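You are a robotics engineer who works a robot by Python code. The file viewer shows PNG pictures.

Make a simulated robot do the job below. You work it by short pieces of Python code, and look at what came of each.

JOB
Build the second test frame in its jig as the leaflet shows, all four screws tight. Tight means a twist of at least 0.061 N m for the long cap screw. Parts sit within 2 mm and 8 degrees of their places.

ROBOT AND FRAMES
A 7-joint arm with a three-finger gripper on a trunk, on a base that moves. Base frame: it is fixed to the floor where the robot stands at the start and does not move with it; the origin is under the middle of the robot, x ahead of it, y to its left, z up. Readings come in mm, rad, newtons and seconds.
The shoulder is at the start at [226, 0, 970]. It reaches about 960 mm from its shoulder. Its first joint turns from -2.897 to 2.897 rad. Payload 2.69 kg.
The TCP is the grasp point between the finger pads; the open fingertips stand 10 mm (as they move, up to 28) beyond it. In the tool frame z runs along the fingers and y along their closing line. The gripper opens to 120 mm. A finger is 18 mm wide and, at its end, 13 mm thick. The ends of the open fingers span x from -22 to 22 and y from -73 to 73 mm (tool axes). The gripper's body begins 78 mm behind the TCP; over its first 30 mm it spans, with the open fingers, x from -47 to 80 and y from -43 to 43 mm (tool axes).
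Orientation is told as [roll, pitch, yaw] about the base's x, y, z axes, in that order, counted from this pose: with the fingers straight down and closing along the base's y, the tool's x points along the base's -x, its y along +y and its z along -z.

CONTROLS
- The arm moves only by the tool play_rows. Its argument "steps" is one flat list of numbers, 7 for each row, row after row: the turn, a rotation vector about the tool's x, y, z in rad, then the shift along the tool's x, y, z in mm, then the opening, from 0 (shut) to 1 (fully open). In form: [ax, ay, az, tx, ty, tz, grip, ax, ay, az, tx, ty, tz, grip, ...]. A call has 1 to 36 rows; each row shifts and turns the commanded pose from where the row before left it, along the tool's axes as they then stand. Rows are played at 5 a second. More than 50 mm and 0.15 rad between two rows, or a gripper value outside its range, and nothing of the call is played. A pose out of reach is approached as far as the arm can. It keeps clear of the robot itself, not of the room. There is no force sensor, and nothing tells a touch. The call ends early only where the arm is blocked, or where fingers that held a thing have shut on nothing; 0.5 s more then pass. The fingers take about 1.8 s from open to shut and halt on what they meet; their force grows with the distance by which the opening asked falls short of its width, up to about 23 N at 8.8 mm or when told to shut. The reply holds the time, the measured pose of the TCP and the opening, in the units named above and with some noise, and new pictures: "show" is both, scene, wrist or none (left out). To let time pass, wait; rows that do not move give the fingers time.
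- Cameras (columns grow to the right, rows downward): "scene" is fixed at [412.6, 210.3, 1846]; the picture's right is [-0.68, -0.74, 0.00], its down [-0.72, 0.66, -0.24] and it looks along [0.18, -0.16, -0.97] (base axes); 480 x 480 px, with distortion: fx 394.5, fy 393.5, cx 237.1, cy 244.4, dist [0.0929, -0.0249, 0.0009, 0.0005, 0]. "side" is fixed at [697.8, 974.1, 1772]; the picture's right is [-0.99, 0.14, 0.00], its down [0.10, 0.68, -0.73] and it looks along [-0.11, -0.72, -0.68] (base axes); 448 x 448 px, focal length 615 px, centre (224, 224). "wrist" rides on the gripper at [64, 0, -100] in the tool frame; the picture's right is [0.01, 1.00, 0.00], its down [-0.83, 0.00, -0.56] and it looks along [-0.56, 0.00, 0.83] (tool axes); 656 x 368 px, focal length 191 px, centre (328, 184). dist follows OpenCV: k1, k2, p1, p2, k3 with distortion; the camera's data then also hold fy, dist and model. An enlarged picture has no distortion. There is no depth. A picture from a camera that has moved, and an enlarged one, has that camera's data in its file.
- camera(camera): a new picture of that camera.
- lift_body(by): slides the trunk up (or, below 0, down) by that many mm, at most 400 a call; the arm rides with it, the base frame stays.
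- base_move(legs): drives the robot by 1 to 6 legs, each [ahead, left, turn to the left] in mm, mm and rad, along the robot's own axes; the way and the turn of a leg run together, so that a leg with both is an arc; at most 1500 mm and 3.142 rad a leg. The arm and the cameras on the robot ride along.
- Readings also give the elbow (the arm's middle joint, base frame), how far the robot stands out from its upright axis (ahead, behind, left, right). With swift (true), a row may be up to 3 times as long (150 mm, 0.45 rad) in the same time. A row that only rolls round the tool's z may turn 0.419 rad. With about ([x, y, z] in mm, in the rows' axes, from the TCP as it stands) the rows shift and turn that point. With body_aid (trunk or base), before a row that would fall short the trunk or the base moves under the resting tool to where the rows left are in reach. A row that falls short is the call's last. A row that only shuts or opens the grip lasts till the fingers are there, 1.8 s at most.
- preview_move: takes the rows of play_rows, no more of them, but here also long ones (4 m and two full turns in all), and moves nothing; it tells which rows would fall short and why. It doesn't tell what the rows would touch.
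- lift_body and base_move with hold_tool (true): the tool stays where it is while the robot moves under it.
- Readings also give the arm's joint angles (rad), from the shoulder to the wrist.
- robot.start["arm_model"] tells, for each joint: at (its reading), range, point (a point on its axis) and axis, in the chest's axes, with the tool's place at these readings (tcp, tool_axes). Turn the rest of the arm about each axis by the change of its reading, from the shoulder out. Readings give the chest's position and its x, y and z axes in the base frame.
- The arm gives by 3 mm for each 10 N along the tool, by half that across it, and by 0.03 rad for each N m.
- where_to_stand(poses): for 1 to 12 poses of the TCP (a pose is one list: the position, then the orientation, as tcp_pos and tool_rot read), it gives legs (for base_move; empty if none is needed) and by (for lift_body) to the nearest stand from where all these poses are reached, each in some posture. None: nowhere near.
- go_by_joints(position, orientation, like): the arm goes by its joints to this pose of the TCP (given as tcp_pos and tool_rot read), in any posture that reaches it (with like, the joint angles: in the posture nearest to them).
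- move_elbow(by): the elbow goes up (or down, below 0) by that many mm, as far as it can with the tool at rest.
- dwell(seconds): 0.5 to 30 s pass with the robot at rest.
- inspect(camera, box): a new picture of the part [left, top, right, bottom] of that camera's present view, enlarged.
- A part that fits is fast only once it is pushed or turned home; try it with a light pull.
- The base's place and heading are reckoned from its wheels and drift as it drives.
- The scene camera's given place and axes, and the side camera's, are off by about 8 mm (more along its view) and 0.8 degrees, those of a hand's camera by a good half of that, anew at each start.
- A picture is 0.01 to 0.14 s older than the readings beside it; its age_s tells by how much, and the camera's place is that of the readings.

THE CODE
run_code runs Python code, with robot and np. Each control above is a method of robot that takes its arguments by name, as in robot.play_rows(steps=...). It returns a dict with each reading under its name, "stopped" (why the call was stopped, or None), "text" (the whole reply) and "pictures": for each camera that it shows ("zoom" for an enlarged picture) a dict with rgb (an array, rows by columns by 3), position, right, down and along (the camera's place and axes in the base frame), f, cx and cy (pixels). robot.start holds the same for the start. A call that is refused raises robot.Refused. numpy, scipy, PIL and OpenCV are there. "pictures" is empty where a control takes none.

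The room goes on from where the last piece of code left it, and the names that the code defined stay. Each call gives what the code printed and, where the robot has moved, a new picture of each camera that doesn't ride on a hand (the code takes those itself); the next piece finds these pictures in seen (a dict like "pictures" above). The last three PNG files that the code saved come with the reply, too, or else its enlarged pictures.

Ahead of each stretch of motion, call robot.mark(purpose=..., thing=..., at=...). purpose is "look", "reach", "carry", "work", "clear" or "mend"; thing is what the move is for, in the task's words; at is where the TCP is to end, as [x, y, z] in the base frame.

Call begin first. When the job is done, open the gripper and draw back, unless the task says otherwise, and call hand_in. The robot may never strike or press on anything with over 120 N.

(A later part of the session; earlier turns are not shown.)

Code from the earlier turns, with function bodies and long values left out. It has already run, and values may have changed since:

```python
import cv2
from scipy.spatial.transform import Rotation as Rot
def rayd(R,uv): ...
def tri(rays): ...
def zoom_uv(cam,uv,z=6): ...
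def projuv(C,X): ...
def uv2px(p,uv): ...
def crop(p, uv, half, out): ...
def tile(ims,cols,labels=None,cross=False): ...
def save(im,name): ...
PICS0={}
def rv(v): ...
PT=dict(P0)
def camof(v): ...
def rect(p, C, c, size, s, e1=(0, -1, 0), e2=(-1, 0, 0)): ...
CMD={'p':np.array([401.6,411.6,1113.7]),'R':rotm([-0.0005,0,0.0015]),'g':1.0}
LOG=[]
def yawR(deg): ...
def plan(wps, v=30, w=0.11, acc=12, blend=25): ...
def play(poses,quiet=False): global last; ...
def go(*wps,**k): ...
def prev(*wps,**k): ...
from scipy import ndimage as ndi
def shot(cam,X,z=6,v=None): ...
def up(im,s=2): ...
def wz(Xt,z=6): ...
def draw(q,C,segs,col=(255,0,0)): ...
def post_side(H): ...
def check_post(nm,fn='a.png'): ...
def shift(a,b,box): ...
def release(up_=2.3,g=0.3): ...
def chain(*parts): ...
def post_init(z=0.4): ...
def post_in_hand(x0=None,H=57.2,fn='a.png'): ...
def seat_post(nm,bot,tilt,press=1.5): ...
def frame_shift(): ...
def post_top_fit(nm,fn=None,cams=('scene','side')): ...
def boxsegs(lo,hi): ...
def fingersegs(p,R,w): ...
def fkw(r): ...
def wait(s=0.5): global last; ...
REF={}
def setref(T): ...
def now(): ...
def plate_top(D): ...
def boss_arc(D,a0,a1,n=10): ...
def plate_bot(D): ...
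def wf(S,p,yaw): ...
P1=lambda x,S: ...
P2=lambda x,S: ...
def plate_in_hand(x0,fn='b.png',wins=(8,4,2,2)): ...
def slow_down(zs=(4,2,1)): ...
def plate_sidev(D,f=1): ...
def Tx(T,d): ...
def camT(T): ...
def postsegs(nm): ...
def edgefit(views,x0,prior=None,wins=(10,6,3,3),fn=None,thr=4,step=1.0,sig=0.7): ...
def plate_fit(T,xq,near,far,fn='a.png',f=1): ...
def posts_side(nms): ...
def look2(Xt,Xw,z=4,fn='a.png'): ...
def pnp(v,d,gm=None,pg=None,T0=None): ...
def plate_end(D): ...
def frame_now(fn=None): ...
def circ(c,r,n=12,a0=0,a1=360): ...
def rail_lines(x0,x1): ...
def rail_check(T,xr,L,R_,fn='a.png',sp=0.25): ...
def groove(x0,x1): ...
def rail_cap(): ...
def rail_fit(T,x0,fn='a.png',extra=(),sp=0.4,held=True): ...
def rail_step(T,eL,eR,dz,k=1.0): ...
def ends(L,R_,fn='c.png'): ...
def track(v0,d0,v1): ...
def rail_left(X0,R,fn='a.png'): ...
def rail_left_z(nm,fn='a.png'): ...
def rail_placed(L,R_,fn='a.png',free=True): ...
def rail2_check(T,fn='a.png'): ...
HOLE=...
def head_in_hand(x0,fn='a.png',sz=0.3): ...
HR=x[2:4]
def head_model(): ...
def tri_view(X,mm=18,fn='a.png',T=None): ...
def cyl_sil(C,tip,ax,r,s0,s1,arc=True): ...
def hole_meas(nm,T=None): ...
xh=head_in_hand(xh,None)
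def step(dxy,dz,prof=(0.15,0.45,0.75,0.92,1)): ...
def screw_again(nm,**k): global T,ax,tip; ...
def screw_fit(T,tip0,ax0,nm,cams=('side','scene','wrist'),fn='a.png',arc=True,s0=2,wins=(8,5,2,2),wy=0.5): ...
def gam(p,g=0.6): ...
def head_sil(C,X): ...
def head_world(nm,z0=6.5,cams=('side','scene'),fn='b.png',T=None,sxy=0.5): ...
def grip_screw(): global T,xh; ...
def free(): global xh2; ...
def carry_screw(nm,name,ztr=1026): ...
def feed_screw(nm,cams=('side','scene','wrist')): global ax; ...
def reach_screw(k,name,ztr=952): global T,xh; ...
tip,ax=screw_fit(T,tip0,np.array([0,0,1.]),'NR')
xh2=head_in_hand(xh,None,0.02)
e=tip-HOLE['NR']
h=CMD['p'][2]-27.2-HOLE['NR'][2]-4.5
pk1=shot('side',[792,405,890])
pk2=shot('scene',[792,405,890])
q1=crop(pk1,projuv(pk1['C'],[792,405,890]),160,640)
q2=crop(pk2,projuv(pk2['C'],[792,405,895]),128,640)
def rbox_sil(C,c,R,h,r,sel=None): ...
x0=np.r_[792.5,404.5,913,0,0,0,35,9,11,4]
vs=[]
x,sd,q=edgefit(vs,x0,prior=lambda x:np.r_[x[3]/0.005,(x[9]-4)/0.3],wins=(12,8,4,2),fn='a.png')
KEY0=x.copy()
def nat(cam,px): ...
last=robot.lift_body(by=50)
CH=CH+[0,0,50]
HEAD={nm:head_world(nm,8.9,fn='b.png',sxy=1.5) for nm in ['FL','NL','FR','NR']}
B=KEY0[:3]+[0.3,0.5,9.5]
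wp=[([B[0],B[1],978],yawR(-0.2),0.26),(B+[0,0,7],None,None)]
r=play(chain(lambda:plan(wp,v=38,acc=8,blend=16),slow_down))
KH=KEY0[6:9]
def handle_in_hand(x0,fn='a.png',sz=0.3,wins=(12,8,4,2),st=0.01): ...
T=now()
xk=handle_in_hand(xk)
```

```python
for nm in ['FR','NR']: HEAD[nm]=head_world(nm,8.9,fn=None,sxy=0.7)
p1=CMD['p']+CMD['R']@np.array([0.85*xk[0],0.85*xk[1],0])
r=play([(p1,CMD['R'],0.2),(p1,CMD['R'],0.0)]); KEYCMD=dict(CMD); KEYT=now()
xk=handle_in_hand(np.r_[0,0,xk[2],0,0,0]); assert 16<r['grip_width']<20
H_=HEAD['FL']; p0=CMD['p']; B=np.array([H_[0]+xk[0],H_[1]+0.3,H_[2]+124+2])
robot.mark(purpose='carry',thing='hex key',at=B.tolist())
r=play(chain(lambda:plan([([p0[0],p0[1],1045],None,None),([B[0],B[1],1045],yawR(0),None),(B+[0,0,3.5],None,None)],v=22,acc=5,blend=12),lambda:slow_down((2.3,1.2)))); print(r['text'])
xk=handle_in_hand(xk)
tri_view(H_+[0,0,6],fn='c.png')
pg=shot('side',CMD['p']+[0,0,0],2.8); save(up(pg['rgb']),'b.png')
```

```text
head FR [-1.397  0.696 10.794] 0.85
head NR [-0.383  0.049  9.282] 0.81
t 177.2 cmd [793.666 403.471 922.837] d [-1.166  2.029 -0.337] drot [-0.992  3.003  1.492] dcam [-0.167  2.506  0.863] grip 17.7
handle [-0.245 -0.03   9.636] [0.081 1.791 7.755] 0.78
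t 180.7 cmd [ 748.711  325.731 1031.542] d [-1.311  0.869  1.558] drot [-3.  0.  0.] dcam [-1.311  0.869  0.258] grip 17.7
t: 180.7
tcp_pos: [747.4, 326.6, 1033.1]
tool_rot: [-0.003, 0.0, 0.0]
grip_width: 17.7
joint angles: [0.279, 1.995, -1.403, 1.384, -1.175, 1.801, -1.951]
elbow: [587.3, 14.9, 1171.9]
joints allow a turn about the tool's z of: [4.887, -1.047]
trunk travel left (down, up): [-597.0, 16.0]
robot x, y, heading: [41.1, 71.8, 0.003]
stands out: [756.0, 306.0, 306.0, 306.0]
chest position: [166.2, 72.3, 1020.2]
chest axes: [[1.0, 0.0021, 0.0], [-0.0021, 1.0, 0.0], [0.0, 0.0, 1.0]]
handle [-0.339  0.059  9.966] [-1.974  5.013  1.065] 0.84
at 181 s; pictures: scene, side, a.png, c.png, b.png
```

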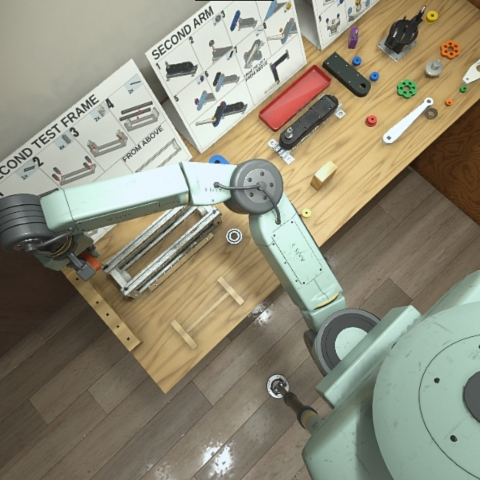

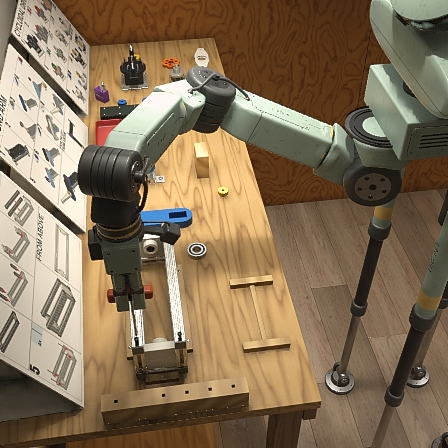

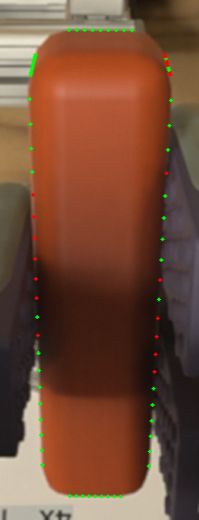

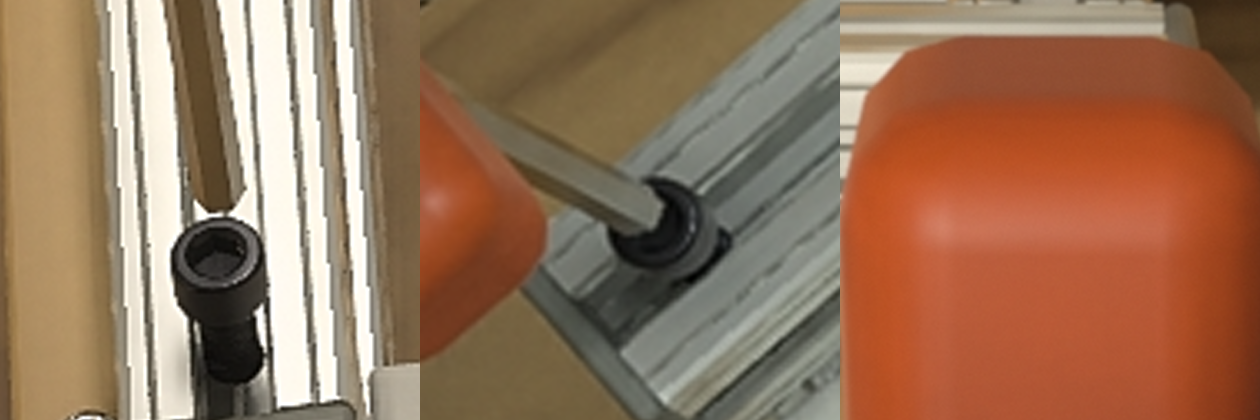

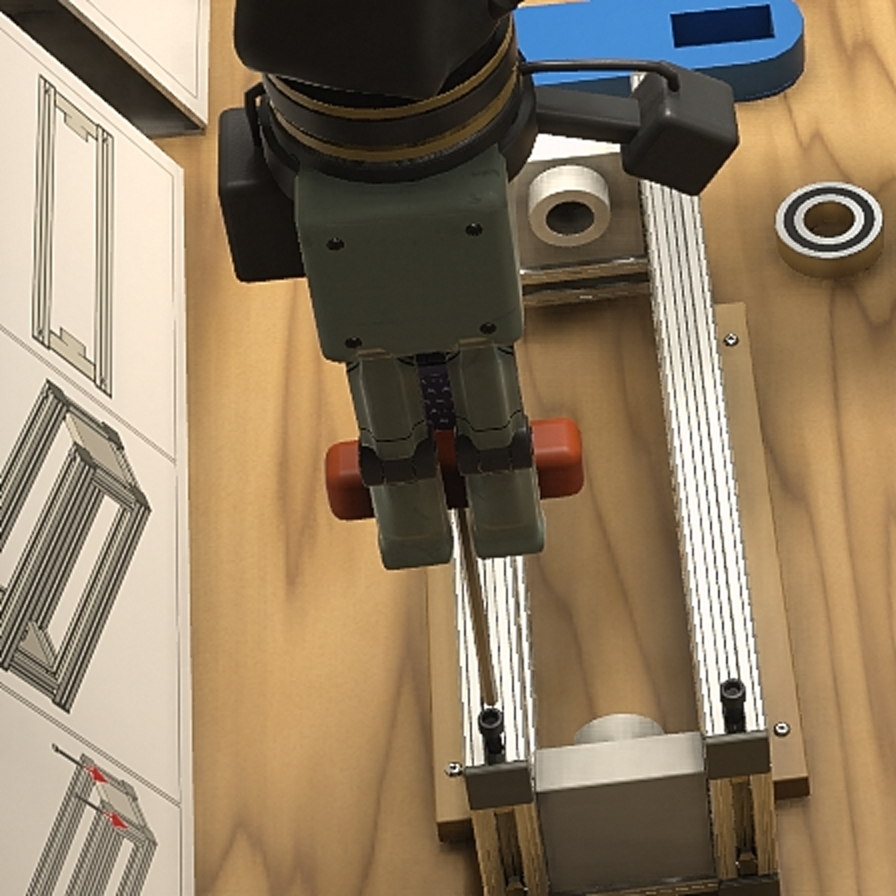

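```python
def hexpts(c,r,th,ax=np.array([0,0,1.])):
    u=np.cross([0,1,0],ax);u/=np.linalg.norm(u);v=np.cross(ax,u); a=th+np.arange(6)*np.pi/3
    return c+r*(np.cos(a)[:,None]*u+np.sin(a)[:,None]*v)
def key_model(C,tip,ax,th,r,s0,s1,end,ref):
    P=hexpts(tip,r,th,ax); v=C[0]-ref; a=np.arctan2(v[1],v[0]); ang=th+np.arange(6)*np.pi/3
    sn=np.sin(ang-a); S=[]
    for i in (sn.argmax(),sn.argmin()): S+=[[P[i]+ax*s0,P[i]+ax*(s0+s1)/2],[P[i]+ax*(s0+s1)/2,P[i]+ax*s1]]
    if end:
        for i in range(6):
            if np.cos(ang[i]+np.pi/6-a)>0.4:
                A,B=P[i],P[(i+1)%6]
                for t in (0.25,0.42,0.58,0.75): S.append([A+(B-A)*(t-.05),A+(B-A)*(t+.05)])
    return np.array(S)
def key_fit(tip0,ax0,th,end=True,s0=2,fn='a.png',sz=3,sxy=3,cams=('side','scene'),wins=(6,4,2,2),sl=0.01):
    axf=lambda x: np.array([x[3],x[4],1])/np.linalg.norm([x[3],x[4],1]); vs=[]
    for c in cams:
        C=camof(c); p=zoom_uv(c,projuv(C,tip0+[0,0,30]))
        vs.append((p,lambda x,C=C,c=c:(C,key_model(C,x[:3],axf(x),th,x[5],s0,75 if c=='side' else 42,end,tip0))))
    x,sd,q=edgefit(vs,np.r_[tip0,ax0[:2],2.28],prior=lambda x:np.r_[(x[:3]-tip0)/[sxy,sxy,sz],(x[3:5]-ax0[:2])/sl,(x[5]-2.28)/0.1],wins=wins,fn=fn,step=1.5)
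    return x[:3],axf(x),q,x[5]
T=pnp('w24',{},[(335.5,244.5),(473.5,229.5),(353,343),(488,328)],pg,T0=now()); setref(T)
tip,ax,q,rr=key_fit(HEAD['FL']+[-0.8,0,7.5],np.array([0,0,1.]),0); print(tip-HEAD['FL'],1e3*ax[:2],q,rr)
KT=T[1].T@(tip-T[0]); print('tip in tool',KT, T[1].T@ax)
ims=[]
for nm in ['FL','NL']:
    for cam in ['side','scene']:
        p=gam(shot(cam,HEAD[nm]),0.5); ims.append(rect(p,p['C'],HEAD[nm]-[0,0,0.6],10,28)[0])
save(tile(ims,4,None,True),'b.png')
```

```text
pnp [-1.142  0.086  0.494] [-2.826 -0.081 -0.344] max res 0.59
[-1.    -0.653  7.433] [-2.865  7.421] 0.85 2.2894310926056245
tip in tool [ -0.378  -0.702 119.065] [ 0.003  0.005 -1.   ]
at 181 s; pictures: a.png, b.png
```

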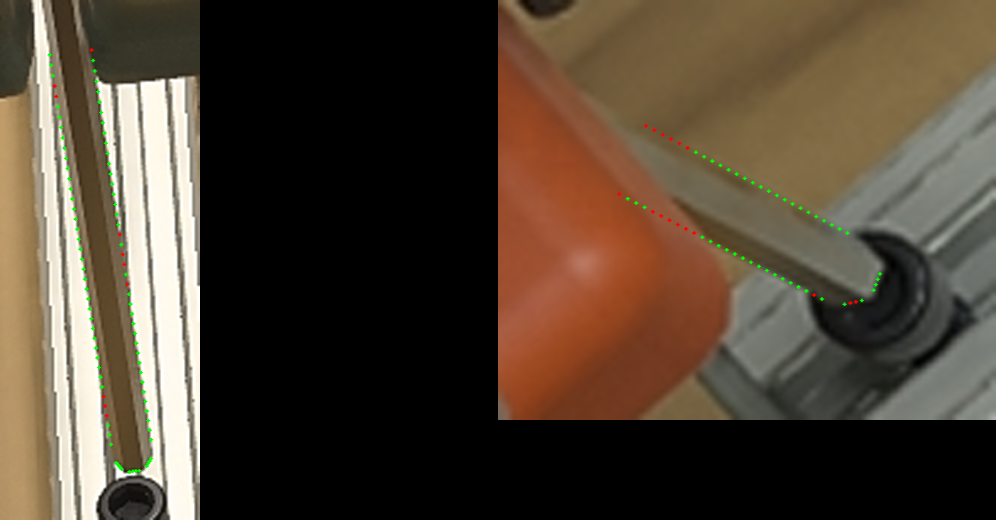

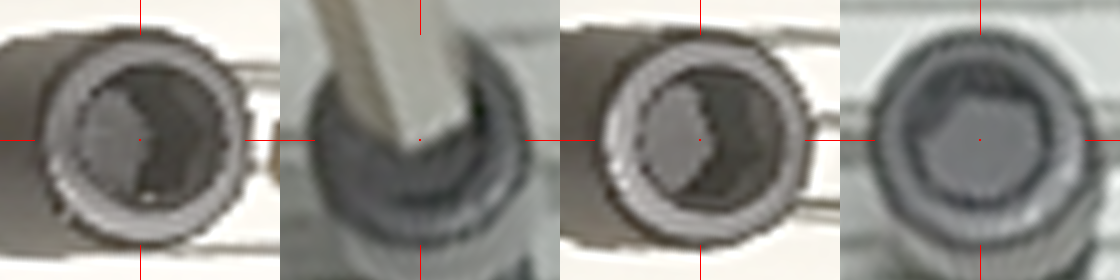

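```python
def socket_angle(X,cams=('side',),fn=None,depth=2.8):
    ths=np.arange(0,60,1.0); best=None; pics=[gam(shot(c,X),0.5) for c in cams]
    G=[cv2.GaussianBlur(p['rgb'].astype('f4').mean(2),(0,0),0.6) for p in pics]
    for dep in (depth-0.3,depth,depth+0.3):
        sc=np.zeros(len(ths))
        for p,g in zip(pics,G):
            C=p['C']
            for i,th in enumerate(np.radians(ths)):
                P=hexpts(X-[0,0,dep],2.33,th); t=np.linspace(.12,.88,7)[:,None,None]
                A=(P[None]*(1-t)+np.roll(P,-1,0)[None]*t); nrm_=(P+np.roll(P,-1,0))/2-(X-[0,0,dep]); nrm_/=np.linalg.norm(nrm_,axis=1)[:,None]
                N=np.broadcast_to(nrm_,A.shape).reshape(-1,3); A=A.reshape(-1,3)
                top=A+(C[0]-A)*((X[2]-0.5-A[:,2])/(C[0][2]-A[:,2]))[:,None]; vis=np.linalg.norm((top-X)[:,:2],axis=1)<1.85
                f=lambda Q: ndi.map_coordinates(g,(uv2px(p,projuv(C,Q))-.5).T[::-1],order=1)
                d=f(A-0.25*N)-f(A+0.25*N); sc[i]+=np.abs(d[vis]).mean()
        if best is None or sc.max()>best[0]: best=(sc.max(),ths[sc.argmax()],dep,sc.max()/np.median(sc))
    if fn:
        ims=[]
        for p in pics:
            q=crop(p,projuv(p['C'],X),5.5*p['f']/np.linalg.norm(X-p['C'][0]),300); ims.append(q['rgb'].copy()); P=hexpts(X-[0,0,best[2]],2.33,np.radians(best[1]))
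            ims.append(draw(q,p['C'],zip(P,np.roll(P,-1,0))))
        save(tile(ims,4),fn)
    return best[1],round(best[3],2),best[2]
for nm in ['FL','NL','NR']: print(nm,socket_angle(HEAD[nm]),socket_angle(HEAD[nm],('scene',)))
print(socket_angle(HEAD['FL'],fn='a.png'))
print(socket_angle(HEAD['NL'],('side','scene'),fn='b.png'))
```

```text
FL (np.float64(43.0), np.float64(1.1), 3.0999999999999996) (np.float64(36.0), np.float64(2.07), 2.5)
NL (np.float64(23.0), np.float64(1.14), 2.8) (np.float64(20.0), np.float64(1.15), 2.8)
NR (np.float64(15.0), np.float64(1.19), 2.5) (np.float64(51.0), np.float64(1.1), 2.5)
(np.float64(43.0), np.float64(1.1), 3.0999999999999996)
(np.float64(22.0), np.float64(1.14), 2.8)
at 181 s; pictures: a.png, b.png
```

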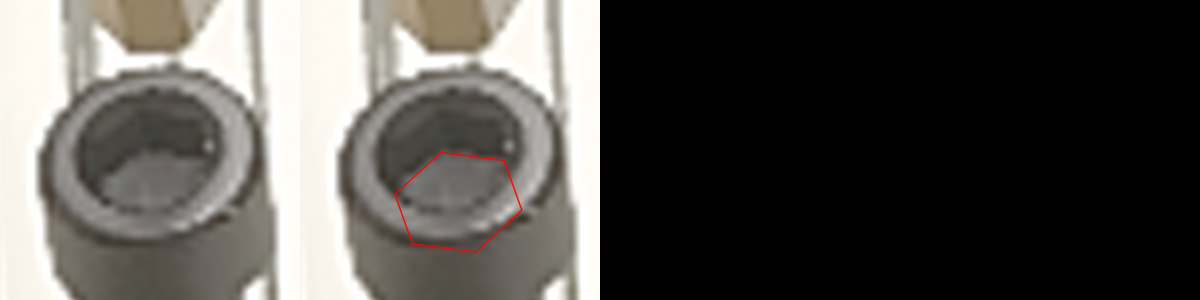

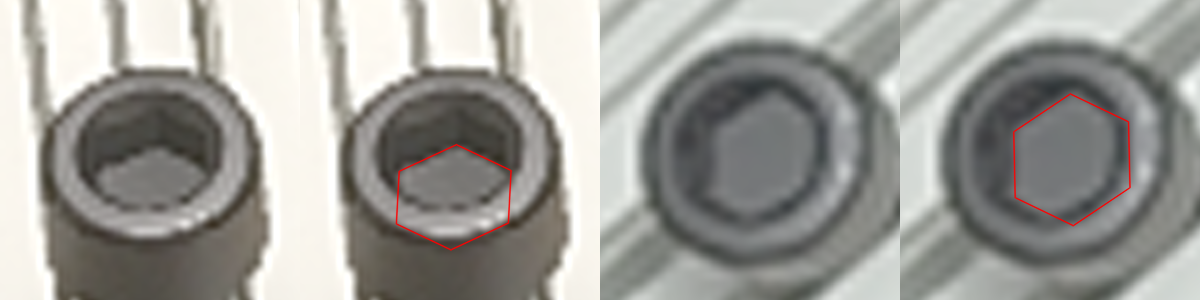

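```python
def socket_angle(X,cam='side',p=None):
    p=p or gam(shot(cam,X),0.5); im,W=rect(p,p['C'],X-[0,0,0.5],8,30,(1,0,0),(0,1,0)); g=im.astype(float).mean(2)
    gx=ndi.gaussian_filter(g,5,order=(0,1)); gy=ndi.gaussian_filter(g,5,order=(1,0)); r=np.linalg.norm((W-X)[...,:2],axis=2)
    w=(gx**2+gy**2)*np.clip((1.95-r)/0.3,0,1); z=(w*np.exp(6j*np.arctan2(gy,gx))).sum()/w.sum()
    return round(float((np.degrees(np.angle(z))/6+30)%60),1),round(float(abs(z)),2)
for nm in ['FL','NL','NR']: print(nm,socket_angle(HEAD[nm]),socket_angle(HEAD[nm],'scene'))
for k in ['s1','s2','s3','s4']:
    print(k,[socket_angle(PT[k],p=gam(dict(PICS0[c,k],C=camof(c)),0.5)) for c in ('side','scene')])
save(np.zeros((8,8,3),np.uint8),'a.png')
```

```text
FL (36.4, 0.37) (1.0, 0.28)
NL (18.7, 0.41) (18.7, 0.67)
NR (13.4, 0.53) (55.6, 0.68)
s1 [(58.0, 0.63), (57.0, 0.54)]
s2 [(57.7, 0.66), (58.8, 0.61)]
s3 [(0.2, 0.69), (57.9, 0.65)]
s4 [(1.0, 0.53), (58.9, 0.7)]
at 181 s; pictures: a.png
```

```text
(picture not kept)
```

```python
KT=np.array([-0.36,-0.55,119.05])
def cmdtip(): return CMD['p']+CMD['R']@KT
YAWC=0.0
def key_to(tipc,yaw,prof):
    global YAWC
    t0=cmdtip(); y0=YAWC; ps=[]
    for a,b,c in prof:
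        R=yawR(y0+(yaw-y0)*a); t=t0+(tipc-t0)*[b,b,c]; ps.append((t-R@KT,R,CMD['g']))
    YAWC=yaw; return play(ps,quiet=True)
def tipfk(): T=now(); return T[0]+T[1]@KT
def key_meas(X,end=True,s0=2,fn='a.png',cams=('side','scene'),sz=0.5):
    T=now(); a=T[1]@(np.r_[-0.3,0,9.8]-KT); a/=np.linalg.norm(a); t0=tipfk()
    t,a,q,rr=key_fit(t0,a,np.radians(YAWC),end,s0,fn,sz=sz,sxy=0.7,cams=cams,sl=0.002)
    print('tip-head fk',t0-X,'seen',t-X,'lean',1e3*a[:2],q,round(rr,2)); return t
robot.mark(purpose='work',thing='far left long cap screw',at=(HEAD['FL']+[0,0,116]).tolist())
e=tip-HEAD['FL']
key_to(cmdtip()-[0.85*e[0],0.85*e[1],e[2]-1.8],36.4,[(0.1,0.2,0),(0.32,0.5,0.1),(0.55,0.8,0.3),(0.78,1,0.55),(0.94,1,0.8),(1,1,1)])
print(last['joint angles'])
tip=key_meas(HEAD['FL']); tri_view(HEAD['FL']+[0,0,4],fn='c.png')
print(robot.preview_move(steps=[0,0,0.41,0,0,0,0]*13,about=KT.tolist())['text'])
```

```text
[0.271, 1.932, -1.346, 1.393, -1.243, 1.841, -2.566]
tip-head fk [0.89  0.277 1.205] seen [0.326 0.771 1.488] lean [-6.708  2.769] 0.88 2.27
every row is in reach
at 182 s; pictures: scene, side, a.png, c.png
```

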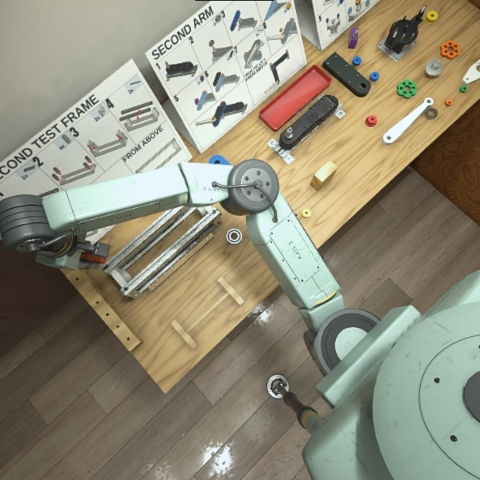

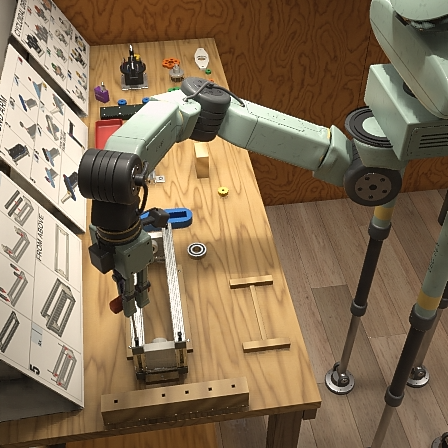

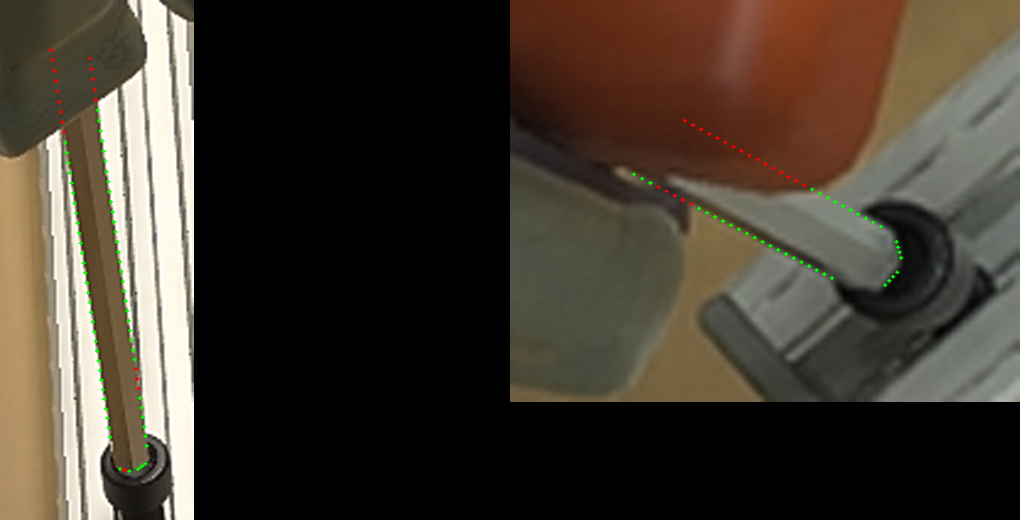

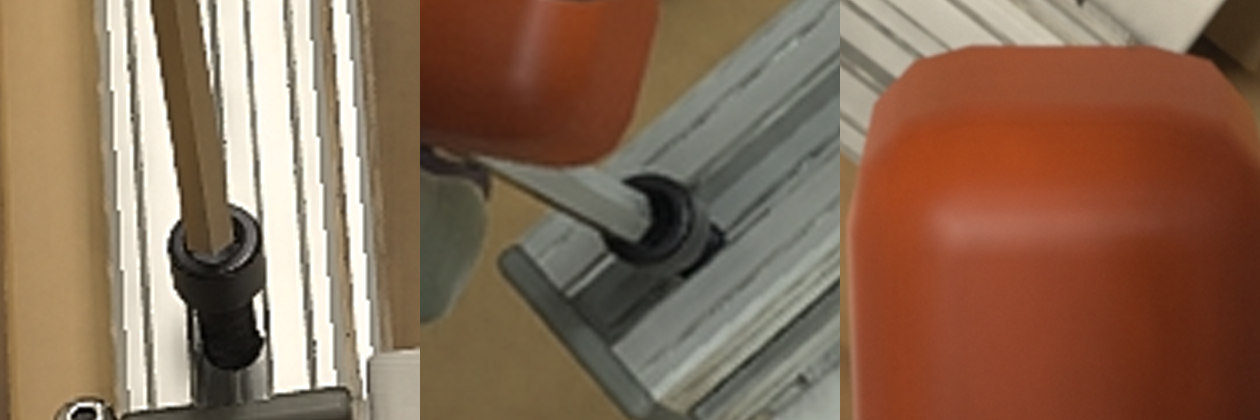

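```python
REF['dp']=REF['dp']+(tip-tipfk())
e=tip-HEAD['FL']
key_to(cmdtip()-[0.85*e[0],0.85*e[1],e[2]+3.6],YAWC,[(1,0.8,0.02),(1,1,0.12),(1,1,0.35),(1,1,0.65),(1,1,0.9),(1,1,1)])
tip=key_meas(HEAD['FL'],end=False,s0=6,sz=0.1); tri_view(HEAD['FL']+[0,0,2],fn='c.png'); print(tipfk()-cmdtip()); xk2=handle_in_hand(xk,None)
```

```text
tip-head fk [-0.191 -0.333 -2.498] seen [-0.232 -0.054 -2.498] lean [-10.768   4.658] 0.85 2.29
[-0.878  0.017  1.272]
handle [-0.38   0.211  9.972] [ 2.118 -3.01  -2.894] 0.76
at 184 s; pictures: scene, side, a.png, c.png
```

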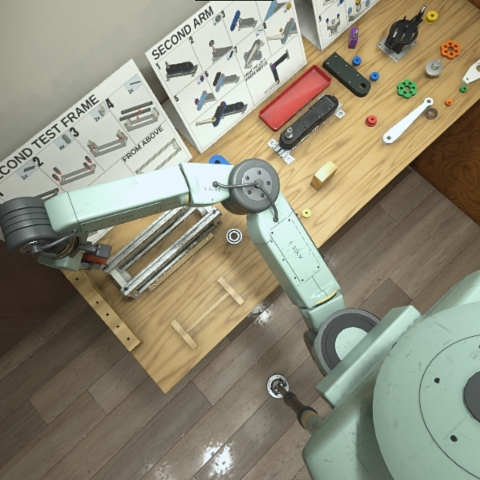

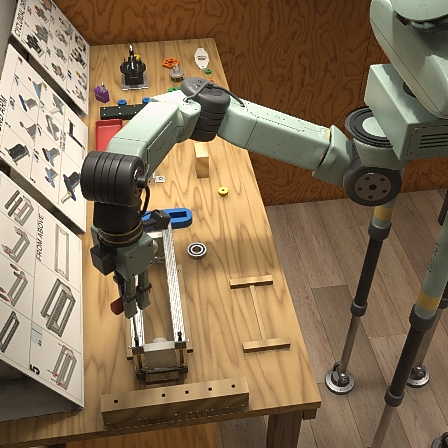

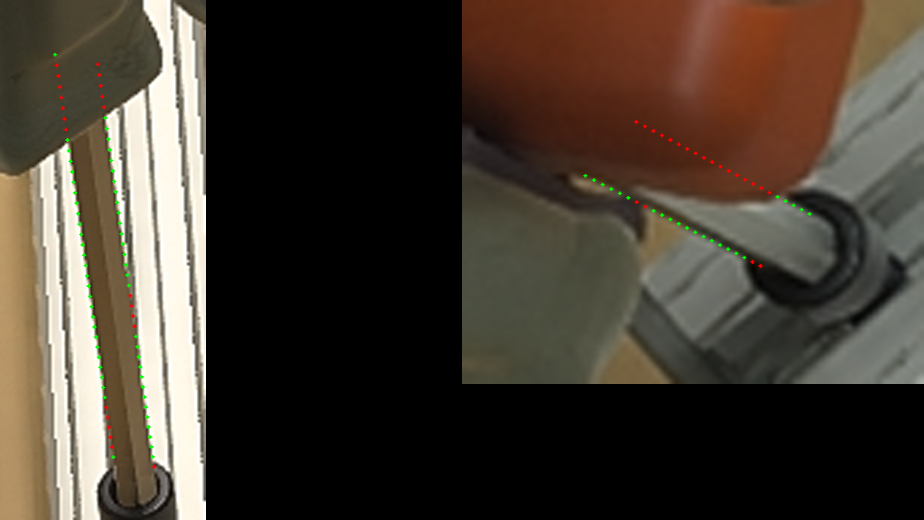

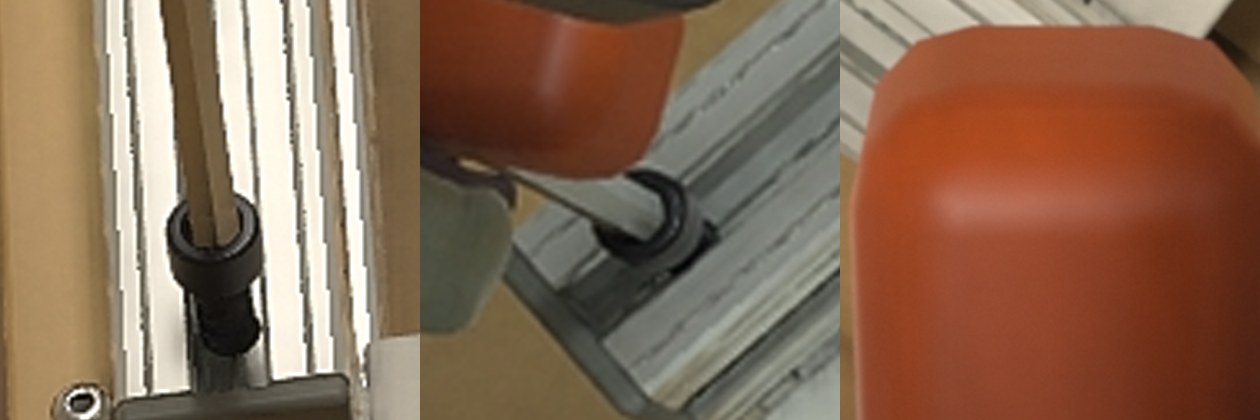

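```python
def turn(deg,dz0=0,dz1=0,wmax=0.41):
    # deg>0 is clockwise from above; dz down in the first and last (slow) rows
    global last,YAWC
    a=abs(np.radians(deg)); n=1
    while True:
        st=np.array([min(wmax,0.14*(i+1),0.14*(n-i)) for i in range(n)])
        if st.sum()>=a-1e-9: break
        n+=1
    st=st*a/st.sum()*np.sign(deg); rows=[]
    for i,s in enumerate(st): rows+=[0,0,float(s),0,0,float((dz0 if i==0 else 0)+(dz1 if i==n-1 else 0)),float(CMD['g'])]
    t=cmdtip()-[0,0,dz0+dz1]
    last=robot.play_rows(steps=rows,about=KT.tolist())
    YAWC-=deg; CMD['R']=yawR(YAWC); CMD['p']=t-CMD['R']@KT
    if last['stopped']: print('STOPPED',last['text'])
    T=now(); lag=1e3*Rot.from_matrix(T[1]@CMD['R'].T).as_rotvec()
    print('t',last['t'],'yaw',round(YAWC,1),'q7',last['joint angles'][6],'rot err',np.round(lag,1),'tip err',np.round(tipfk()-cmdtip(),2),'grip',last['grip_width'])
    return lag[2]
def head_full(C,X,hh=5.0):
    v=C[0]-X; a=np.degrees(np.arctan2(v[1],v[0])); n=np.array([-np.sin(np.radians(a)),np.cos(np.radians(a)),0])
    S=[circ(X-[0,0,0.5],HR[0],5,a+92,a+147),circ(X-[0,0,0.5],HR[0],5,a+224,a+279),circ(X,HR[1],11,a-100,a+120),circ(X-[0,0,hh-0.3],HR[0],13,a-78,a+91)]
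    S.append(np.array([[X+s*HR[0]*n-[0,0,1],X+s*HR[0]*n-[0,0,4.2]] for s in (-1,1)]))
    return np.concatenate(S)
def head_meas(nm,X=None,cams=('side','scene'),fn='b.png',sxy=0.5):
    X=HEAD[nm] if X is None else X; vs=[]
    for c in cams:
        C=camof(c); p=gam(zoom_uv(c,projuv(C,X))); vs.append((p,lambda x,C=C:(C,head_full(C,x))))
    x,sd,q=edgefit(vs,X,prior=lambda x:(x-X)/[0.5,sxy,3],wins=(5,3,2,2),fn=fn,thr=2); print('head',nm,np.round(x-HOLE[nm],2),q); return x,q
head_meas('FL',fn='a.png')
turn(180,0.5,0.3,0.3)
tri_view(HEAD['FL']+[0,0,2],fn='c.png'); head_meas('FL'); xk2=handle_in_hand(xk,None)
```

```text
head FL [-0.42  1.28  8.65] 0.81
t 186.5 yaw -143.6 q7 0.548 rot err [ 0.8 -9.  -6.5] tip err [-0.61  1.26  1.63] grip 17.7
head FL [-0.5   1.25  8.15] 0.82
handle [-0.321  0.008  9.829] [1.338 6.302 2.234] 0.85
at 187 s; pictures: scene, side, a.png, c.png, b.png
```

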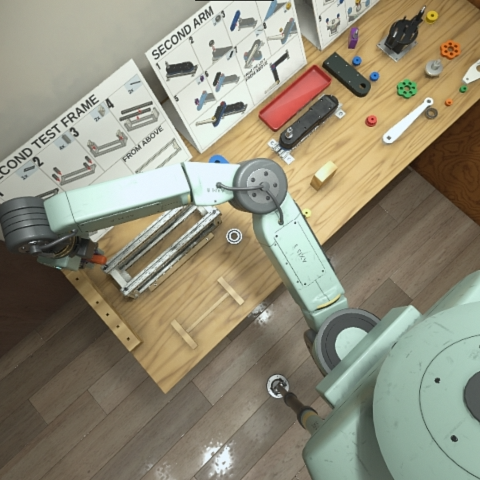

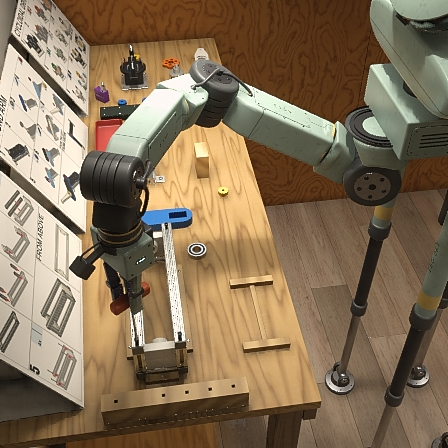

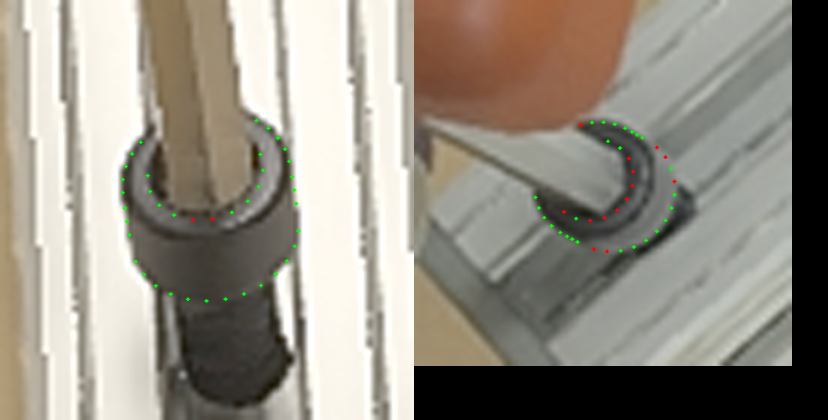

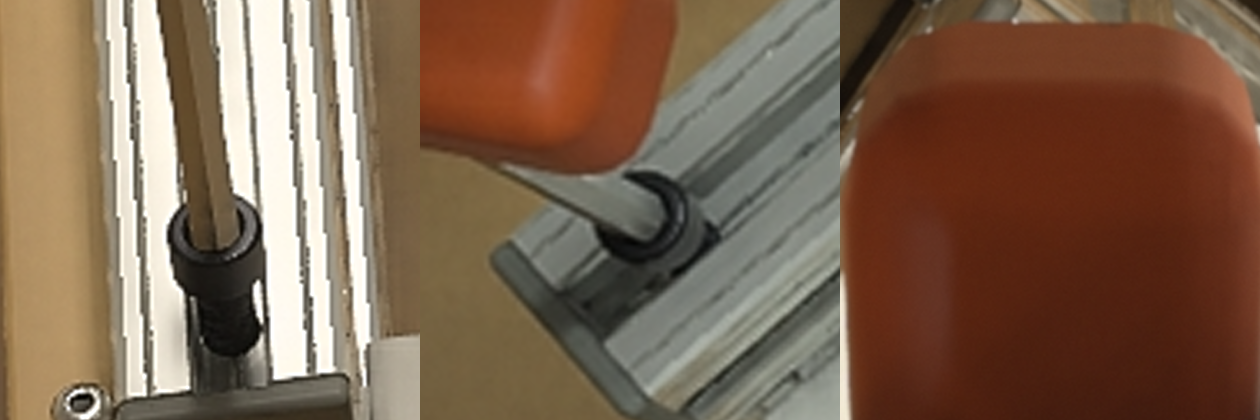

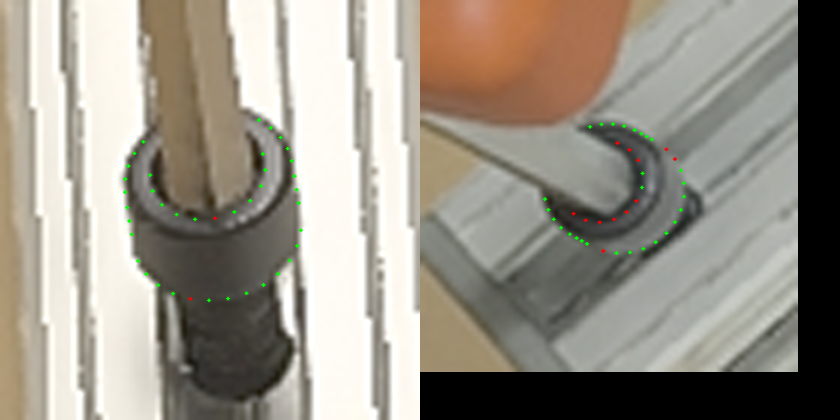

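```python
turn(131.4,0.2,0)
x,q=head_meas('FL',HEAD['FL']-[0,0,0.8],fn=None); tin=cmdtip()
def lift_back(deg,h):
    global last,YAWC
    a=np.radians(deg); n=1
    while True:
        st=np.array([min(0.41,0.14*(i+1),0.14*(n-i)) for i in range(n)])
        if st.sum()>=a-1e-9: break
        n+=1
    st=st*a/st.sum(); g=float(CMD['g']); b=0.03
    rows=[0,0,-b,0,0,-2.0,g, 0,0,0,0,0,-(h-2.0),g, 0,0,0,0,0,0,g]; st*= (a-b)/a
    for s in st: rows+=[0,0,-float(s),0,0,0,g]
    t=cmdtip()+[0,0,h]
    last=robot.play_rows(steps=rows,about=KT.tolist())
    YAWC+=deg; CMD['R']=yawR(YAWC); CMD['p']=t-CMD['R']@KT
    if last['stopped']: print('STOPPED',last['text'])
lift_back(303,11); print(last['t'],last['joint angles'])
HEAD['FL']=head_world('FL',8.1,fn=None,sxy=1.5); x,q=head_meas('FL')
print('socket',socket_angle(HEAD['FL']),'key at end',(-275)%60,'now',YAWC)
tip=key_meas(HEAD['FL']); tri_view(HEAD['FL']+[0,0,4],fn='c.png')
```

```text
t 188.5 yaw -275.0 q7 2.824 rot err [ 1.8  0.7 -3.8] tip err [-0.96  1.58  1.79] grip 18.1
head FL [-0.53  1.25  7.92] 0.84
192.6 [0.26, 1.902, -1.3, 1.391, -1.279, 1.883, -2.405]
head FL [-0.576  1.186  8.068] 0.91
head FL [-0.54  1.2   7.81] 0.92
socket (36.2, 0.36) key at end 25 now 28.0
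tip-head fk [-1.481  0.718  6.614] seen [-1.398  0.076  5.938] lean [-2.59   5.002] 0.84 2.29
at 193 s; pictures: scene, side, b.png, a.png, c.png
```

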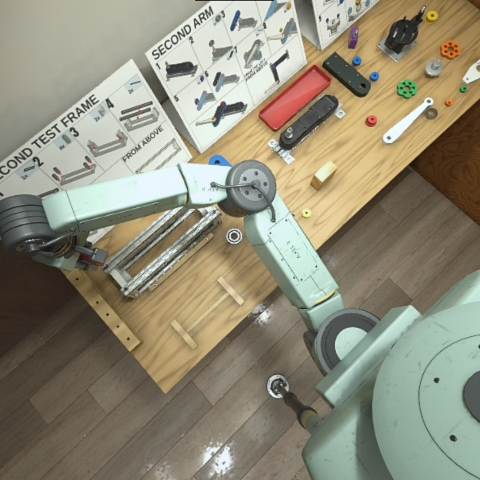

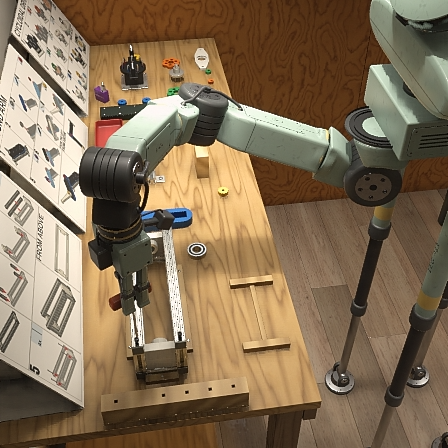

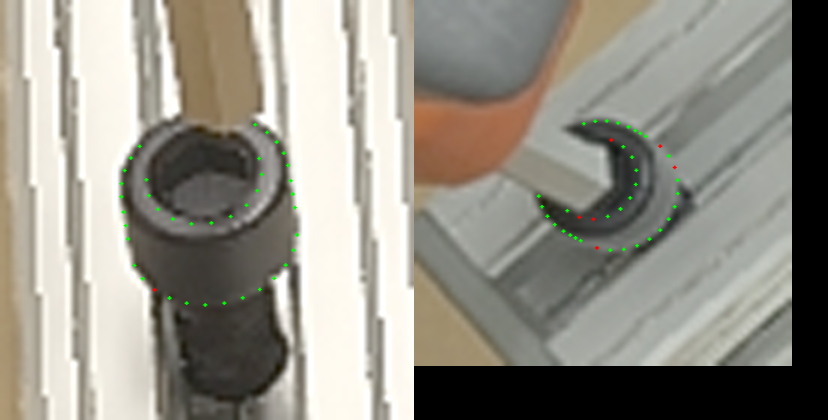

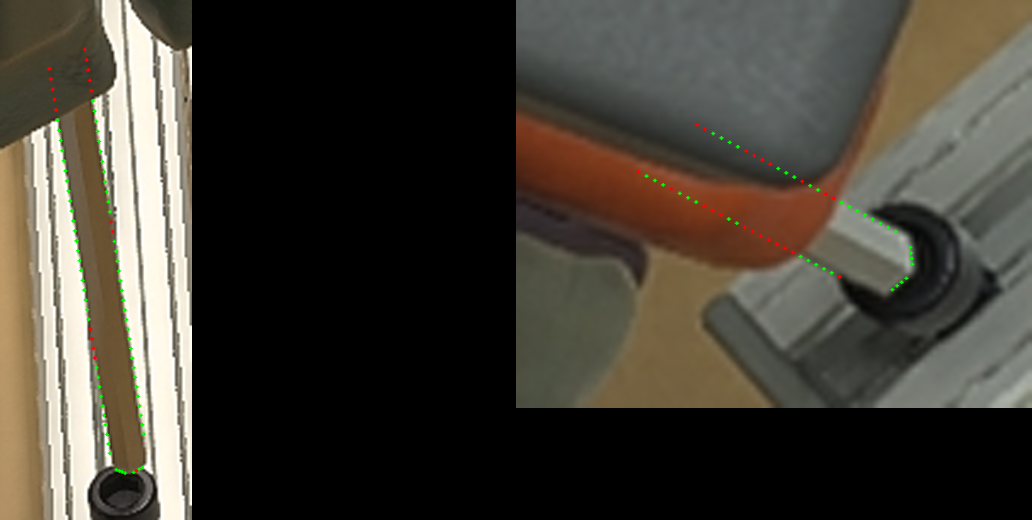

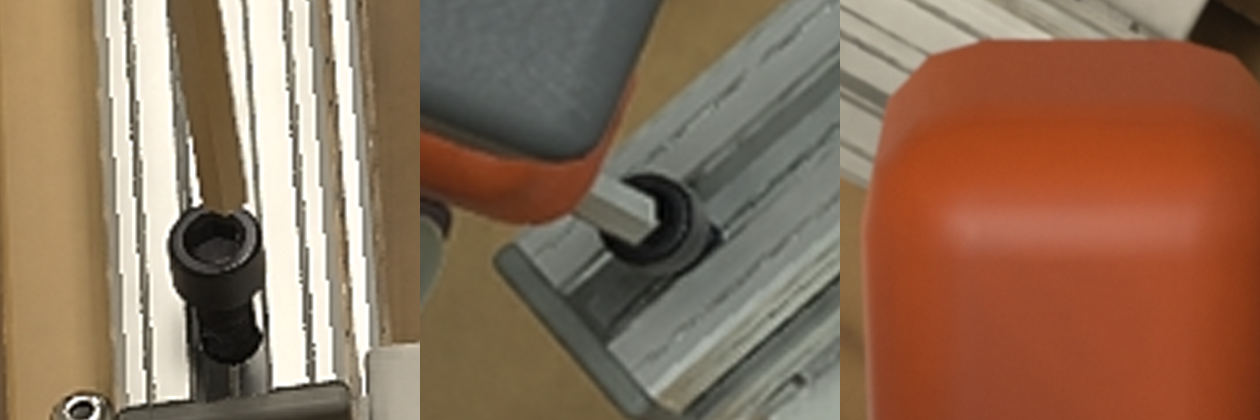

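```python
def key_fit(tip0,ax0,th,end=True,s0=2,fn='a.png',sz=3,sxy=3,cams=('side','scene'),wins=(5,3,2,2),sl=0.01):
    axf=lambda x: np.array([x[3],x[4],1])/np.linalg.norm([x[3],x[4],1]); vs=[]
    for c in cams:
        C=camof(c); p=zoom_uv(c,projuv(C,tip0+[0,0,30]))
        vs.append((p,lambda x,C=C,c=c:(C,key_model(C,x[:3],axf(x),th,x[5],s0,55 if c=='side' else 20,end,tip0))))
    x,sd,q=edgefit(vs,np.r_[tip0,ax0[:2],2.28],prior=lambda x:np.r_[(x[:3]-tip0)/[sxy,sxy,sz],(x[3:5]-ax0[:2])/sl,(x[5]-2.28)/0.03],wins=wins,fn=fn,step=1.2)
    return x[:3],axf(x),q,x[5]
def key_meas(X,end=True,s0=1,fn='a.png',cams=('side','scene'),sz=0.5):
    T=now(); a=T[1]@(np.r_[-0.3,0,9.8]-KT); a/=np.linalg.norm(a); t0=tipfk()
    t,a,q,rr=key_fit(t0,a,np.radians(YAWC),end,s0,fn,sz=sz,sxy=0.7,cams=cams,sl=0.003)
    print('tip-head fk',np.round(t0-X,2),'seen',np.round(t-X,2),'lean',np.round(1e3*a[:2],1),q); return t
INS=[]
def insert(nm,tip,yaw,k=0.85):
    REF['dp']=REF['dp']+(tip-tipfk()); e=tip-HEAD[nm]; err0=tip-cmdtip()
    tgt=cmdtip()-np.r_[k*e[:2],0]; tgt[2]=HEAD[nm][2]-2.6-1.3; h=cmdtip()[2]-tgt[2]
    pre=max(0,e[2]-1.5)/h
    prof=([(0.6,0.6,0.4*pre),(1,1,0.85*pre)] if pre>0.15 else [(1,0.8,0.5*pre)])+[(1,1,pre+(1-pre)*c) for c in (0.1,0.35,0.68,0.92,1)]
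    key_to(tgt,yaw,prof); d=tipfk()-HEAD[nm]; INS.append((nm,e,err0,d,tipfk()-cmdtip())); print('inserted',np.round(d,2))
    return d[2]<-1.7
def stroke(nm,deg=311):
    turn(deg,0.4,0.2); return head_meas(nm,HEAD[nm]-[0,0,0.26+0.7*deg/311],fn=None)[0]
def back(nm,deg=311):
    lift_back(deg,7.5); x,q=head_meas(nm,HEAD[nm]-[0,0,0.26+0.7],fn='b.png'); HEAD[nm]=x+[0,0,0.26]; return key_meas(HEAD[nm])
for i in range(2):
    assert insert('FL',tip,36)
    stroke('FL'); tip=back('FL')
print(last['joint angles'])
```

```text
inserted [ 0.09 -0.02 -2.56]
t 198.0 yaw -275 q7 2.81 rot err [ 3.9  0.5 -1.6] tip err [-2.16  1.43  1.25] grip 17.7
head FL [-0.54  1.2   7.11] 0.79
head FL [-0.55  1.2   7.15] 0.81
tip-head fk [ 0.21 -0.35  3.24] seen [ 0.03 -0.34  3.93] lean [-0.2  3.8] 0.93
inserted [-0.3   0.65 -2.53]
t 207.1 yaw -275 q7 2.822 rot err [ 3.1 -4.8 -0.1] tip err [-1.76 -0.09  1.69] grip 17.7
head FL [-0.55  1.23  6.51] 0.75
head FL [-0.56  1.24  6.49] 0.78
tip-head fk [-0.89  0.26  3.66] seen [-1.09  0.92  4.09] lean [-2.8  6.6] 0.89
[0.26, 1.894, -1.302, 1.396, -1.286, 1.88, -2.538]
at 211 s; pictures: scene, side, b.png, a.png
```

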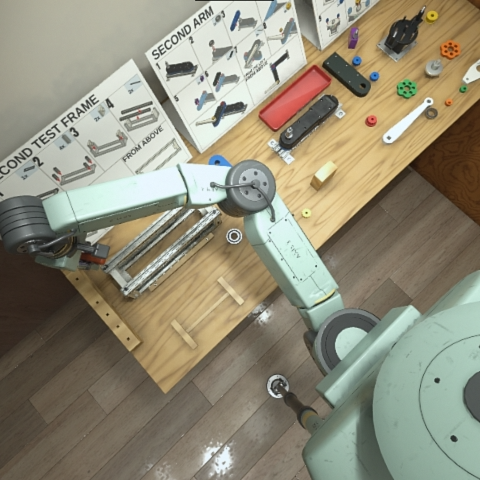

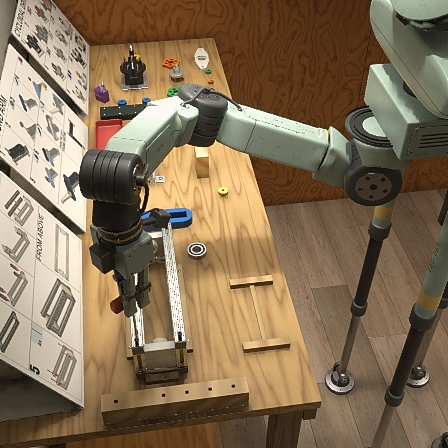

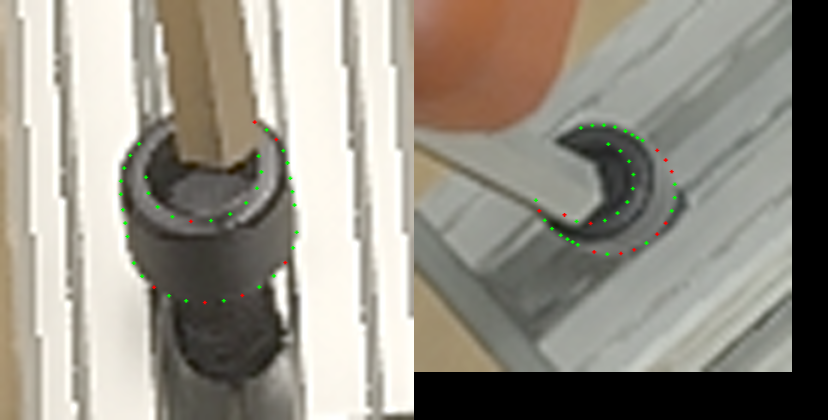

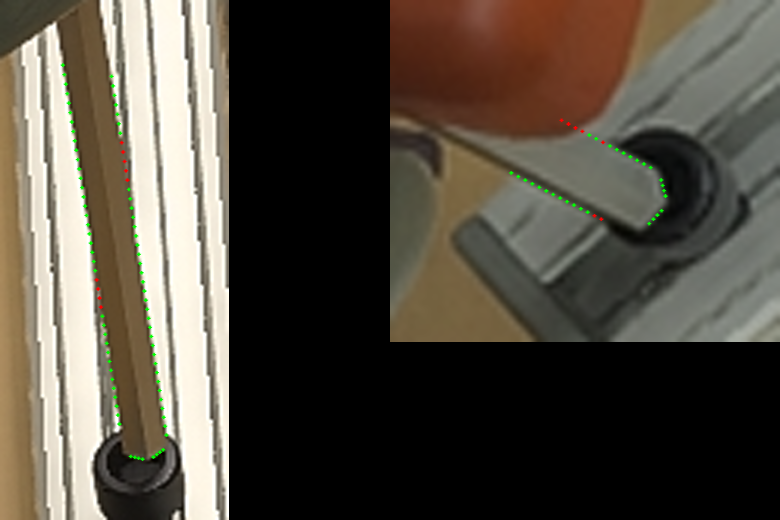

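```python
def twist():
    x=handle_in_hand(xk,None,wins=(14,8,4,2)); return x[5]
assert insert('FL',tip,36)
stroke('FL'); twist(); tip=back('FL')
assert insert('FL',tip,36)
lag=turn(200,0.3,0.1); tw=twist()
if abs(lag)<12 and abs(tw)<0.02:
    lag=turn(111,0.2,0,0.28); tw=twist()
head_meas('FL',HEAD['FL']-[0,0,0.9]); tri_view(HEAD['FL'],fn='c.png')
```

```text
inserted [2.   0.3  0.07]
Traceback (most recent call last):
  File "code110", line 4, in <module>
    assert insert('FL',tip,36)
           ~~~~~~^^^^^^^^^^^^^
AssertionError
at 213 s; pictures: scene, side
```

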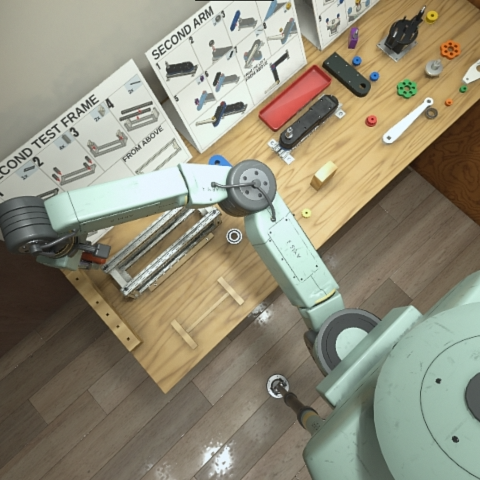

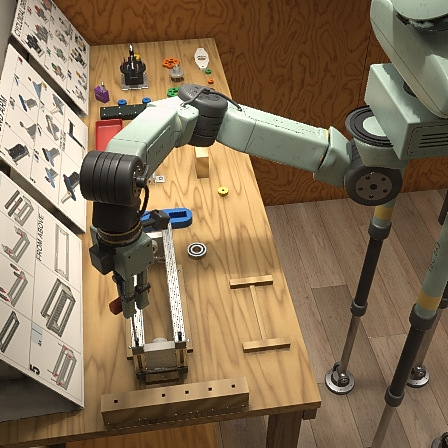

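```python
tri_view(HEAD['FL'],fn='c.png'); tip=key_meas(HEAD['FL']); twist()
for nm,e,err0,d,err1 in INS: print('before',e,'err before',err0,'after',d,'err after',err1,'cmd-head',d-err1)
for l in LOG[-8:]: print(l['r']['t'],l['r']['joint angles'],l['r']['chest axes'])
```

```text
tip-head fk [2.   0.3  0.07] seen [1.43 0.14 0.55] lean [-10.6   6.6] 0.94
handle [-0.402 -0.007  9.835] [3.08  2.743 6.876] 0.75
before [-1.398  0.076  5.938] err before [-2.244  0.43  -1.145] after [ 0.09  -0.021 -2.557] err after [-1.944  0.397  1.343] cmd-head [ 2.034 -0.418 -3.9  ]
before [ 0.029 -0.342  3.929] err before [-1.979  0.088  0.273] after [-0.296  0.651 -2.528] err after [-2.279  0.79   1.372] cmd-head [ 1.984 -0.139 -3.9  ]
before [-1.094  0.916  4.09 ] err before [-3.09   1.098  0.431] after [1.997 0.298 0.072] err after [-0.929  1.259  3.972] cmd-head [ 2.926 -0.961 -3.9  ]
176.3 [0.033, 1.831, -1.567, 1.162, -1.33, 1.681, -1.997] [[1.0, 0.0021, 0.0], [-0.0021, 1.0, 0.0], [0.0, 0.0, 1.0]]
177.2 [0.035, 1.831, -1.567, 1.162, -1.33, 1.681, -1.998] [[1.0, 0.0021, 0.0], [-0.0021, 1.0, 0.0], [0.0, 0.0, 1.0]]
180.7 [0.279, 1.995, -1.403, 1.384, -1.175, 1.801, -1.951] [[1.0, 0.0021, 0.0], [-0.0021, 1.0, 0.0], [0.0, 0.0, 1.0]]
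182.3 [0.271, 1.932, -1.346, 1.393, -1.243, 1.841, -2.566] [[1.0, 0.0021, 0.0], [-0.0021, 1.0, 0.0], [0.0, 0.0, 1.0]]
183.7 [0.278, 1.927, -1.347, 1.41, -1.248, 1.834, -2.557] [[1.0, 0.002, 0.0001], [-0.002, 1.0, 0.0001], [-0.0001, -0.0001, 1.0]]
194.3 [0.262, 1.881, -1.297, 1.405, -1.299, 1.88, -2.538] [[1.0, 0.0021, 0.0001], [-0.0021, 1.0, 0.0], [-0.0001, 0.0, 1.0]]
203.5 [0.258, 1.864, -1.281, 1.407, -1.316, 1.892, -2.532] [[1.0, 0.0021, 0.0001], [-0.0021, 1.0, 0.0001], [-0.0001, -0.0001, 1.0]]
212.7 [0.264, 1.888, -1.306, 1.405, -1.297, 1.871, -2.538] [[1.0, 0.002, 0.0009], [-0.002, 1.0, 0.0003], [-0.0009, -0.0003, 1.0]]
at 213 s; pictures: c.png, a.png
```

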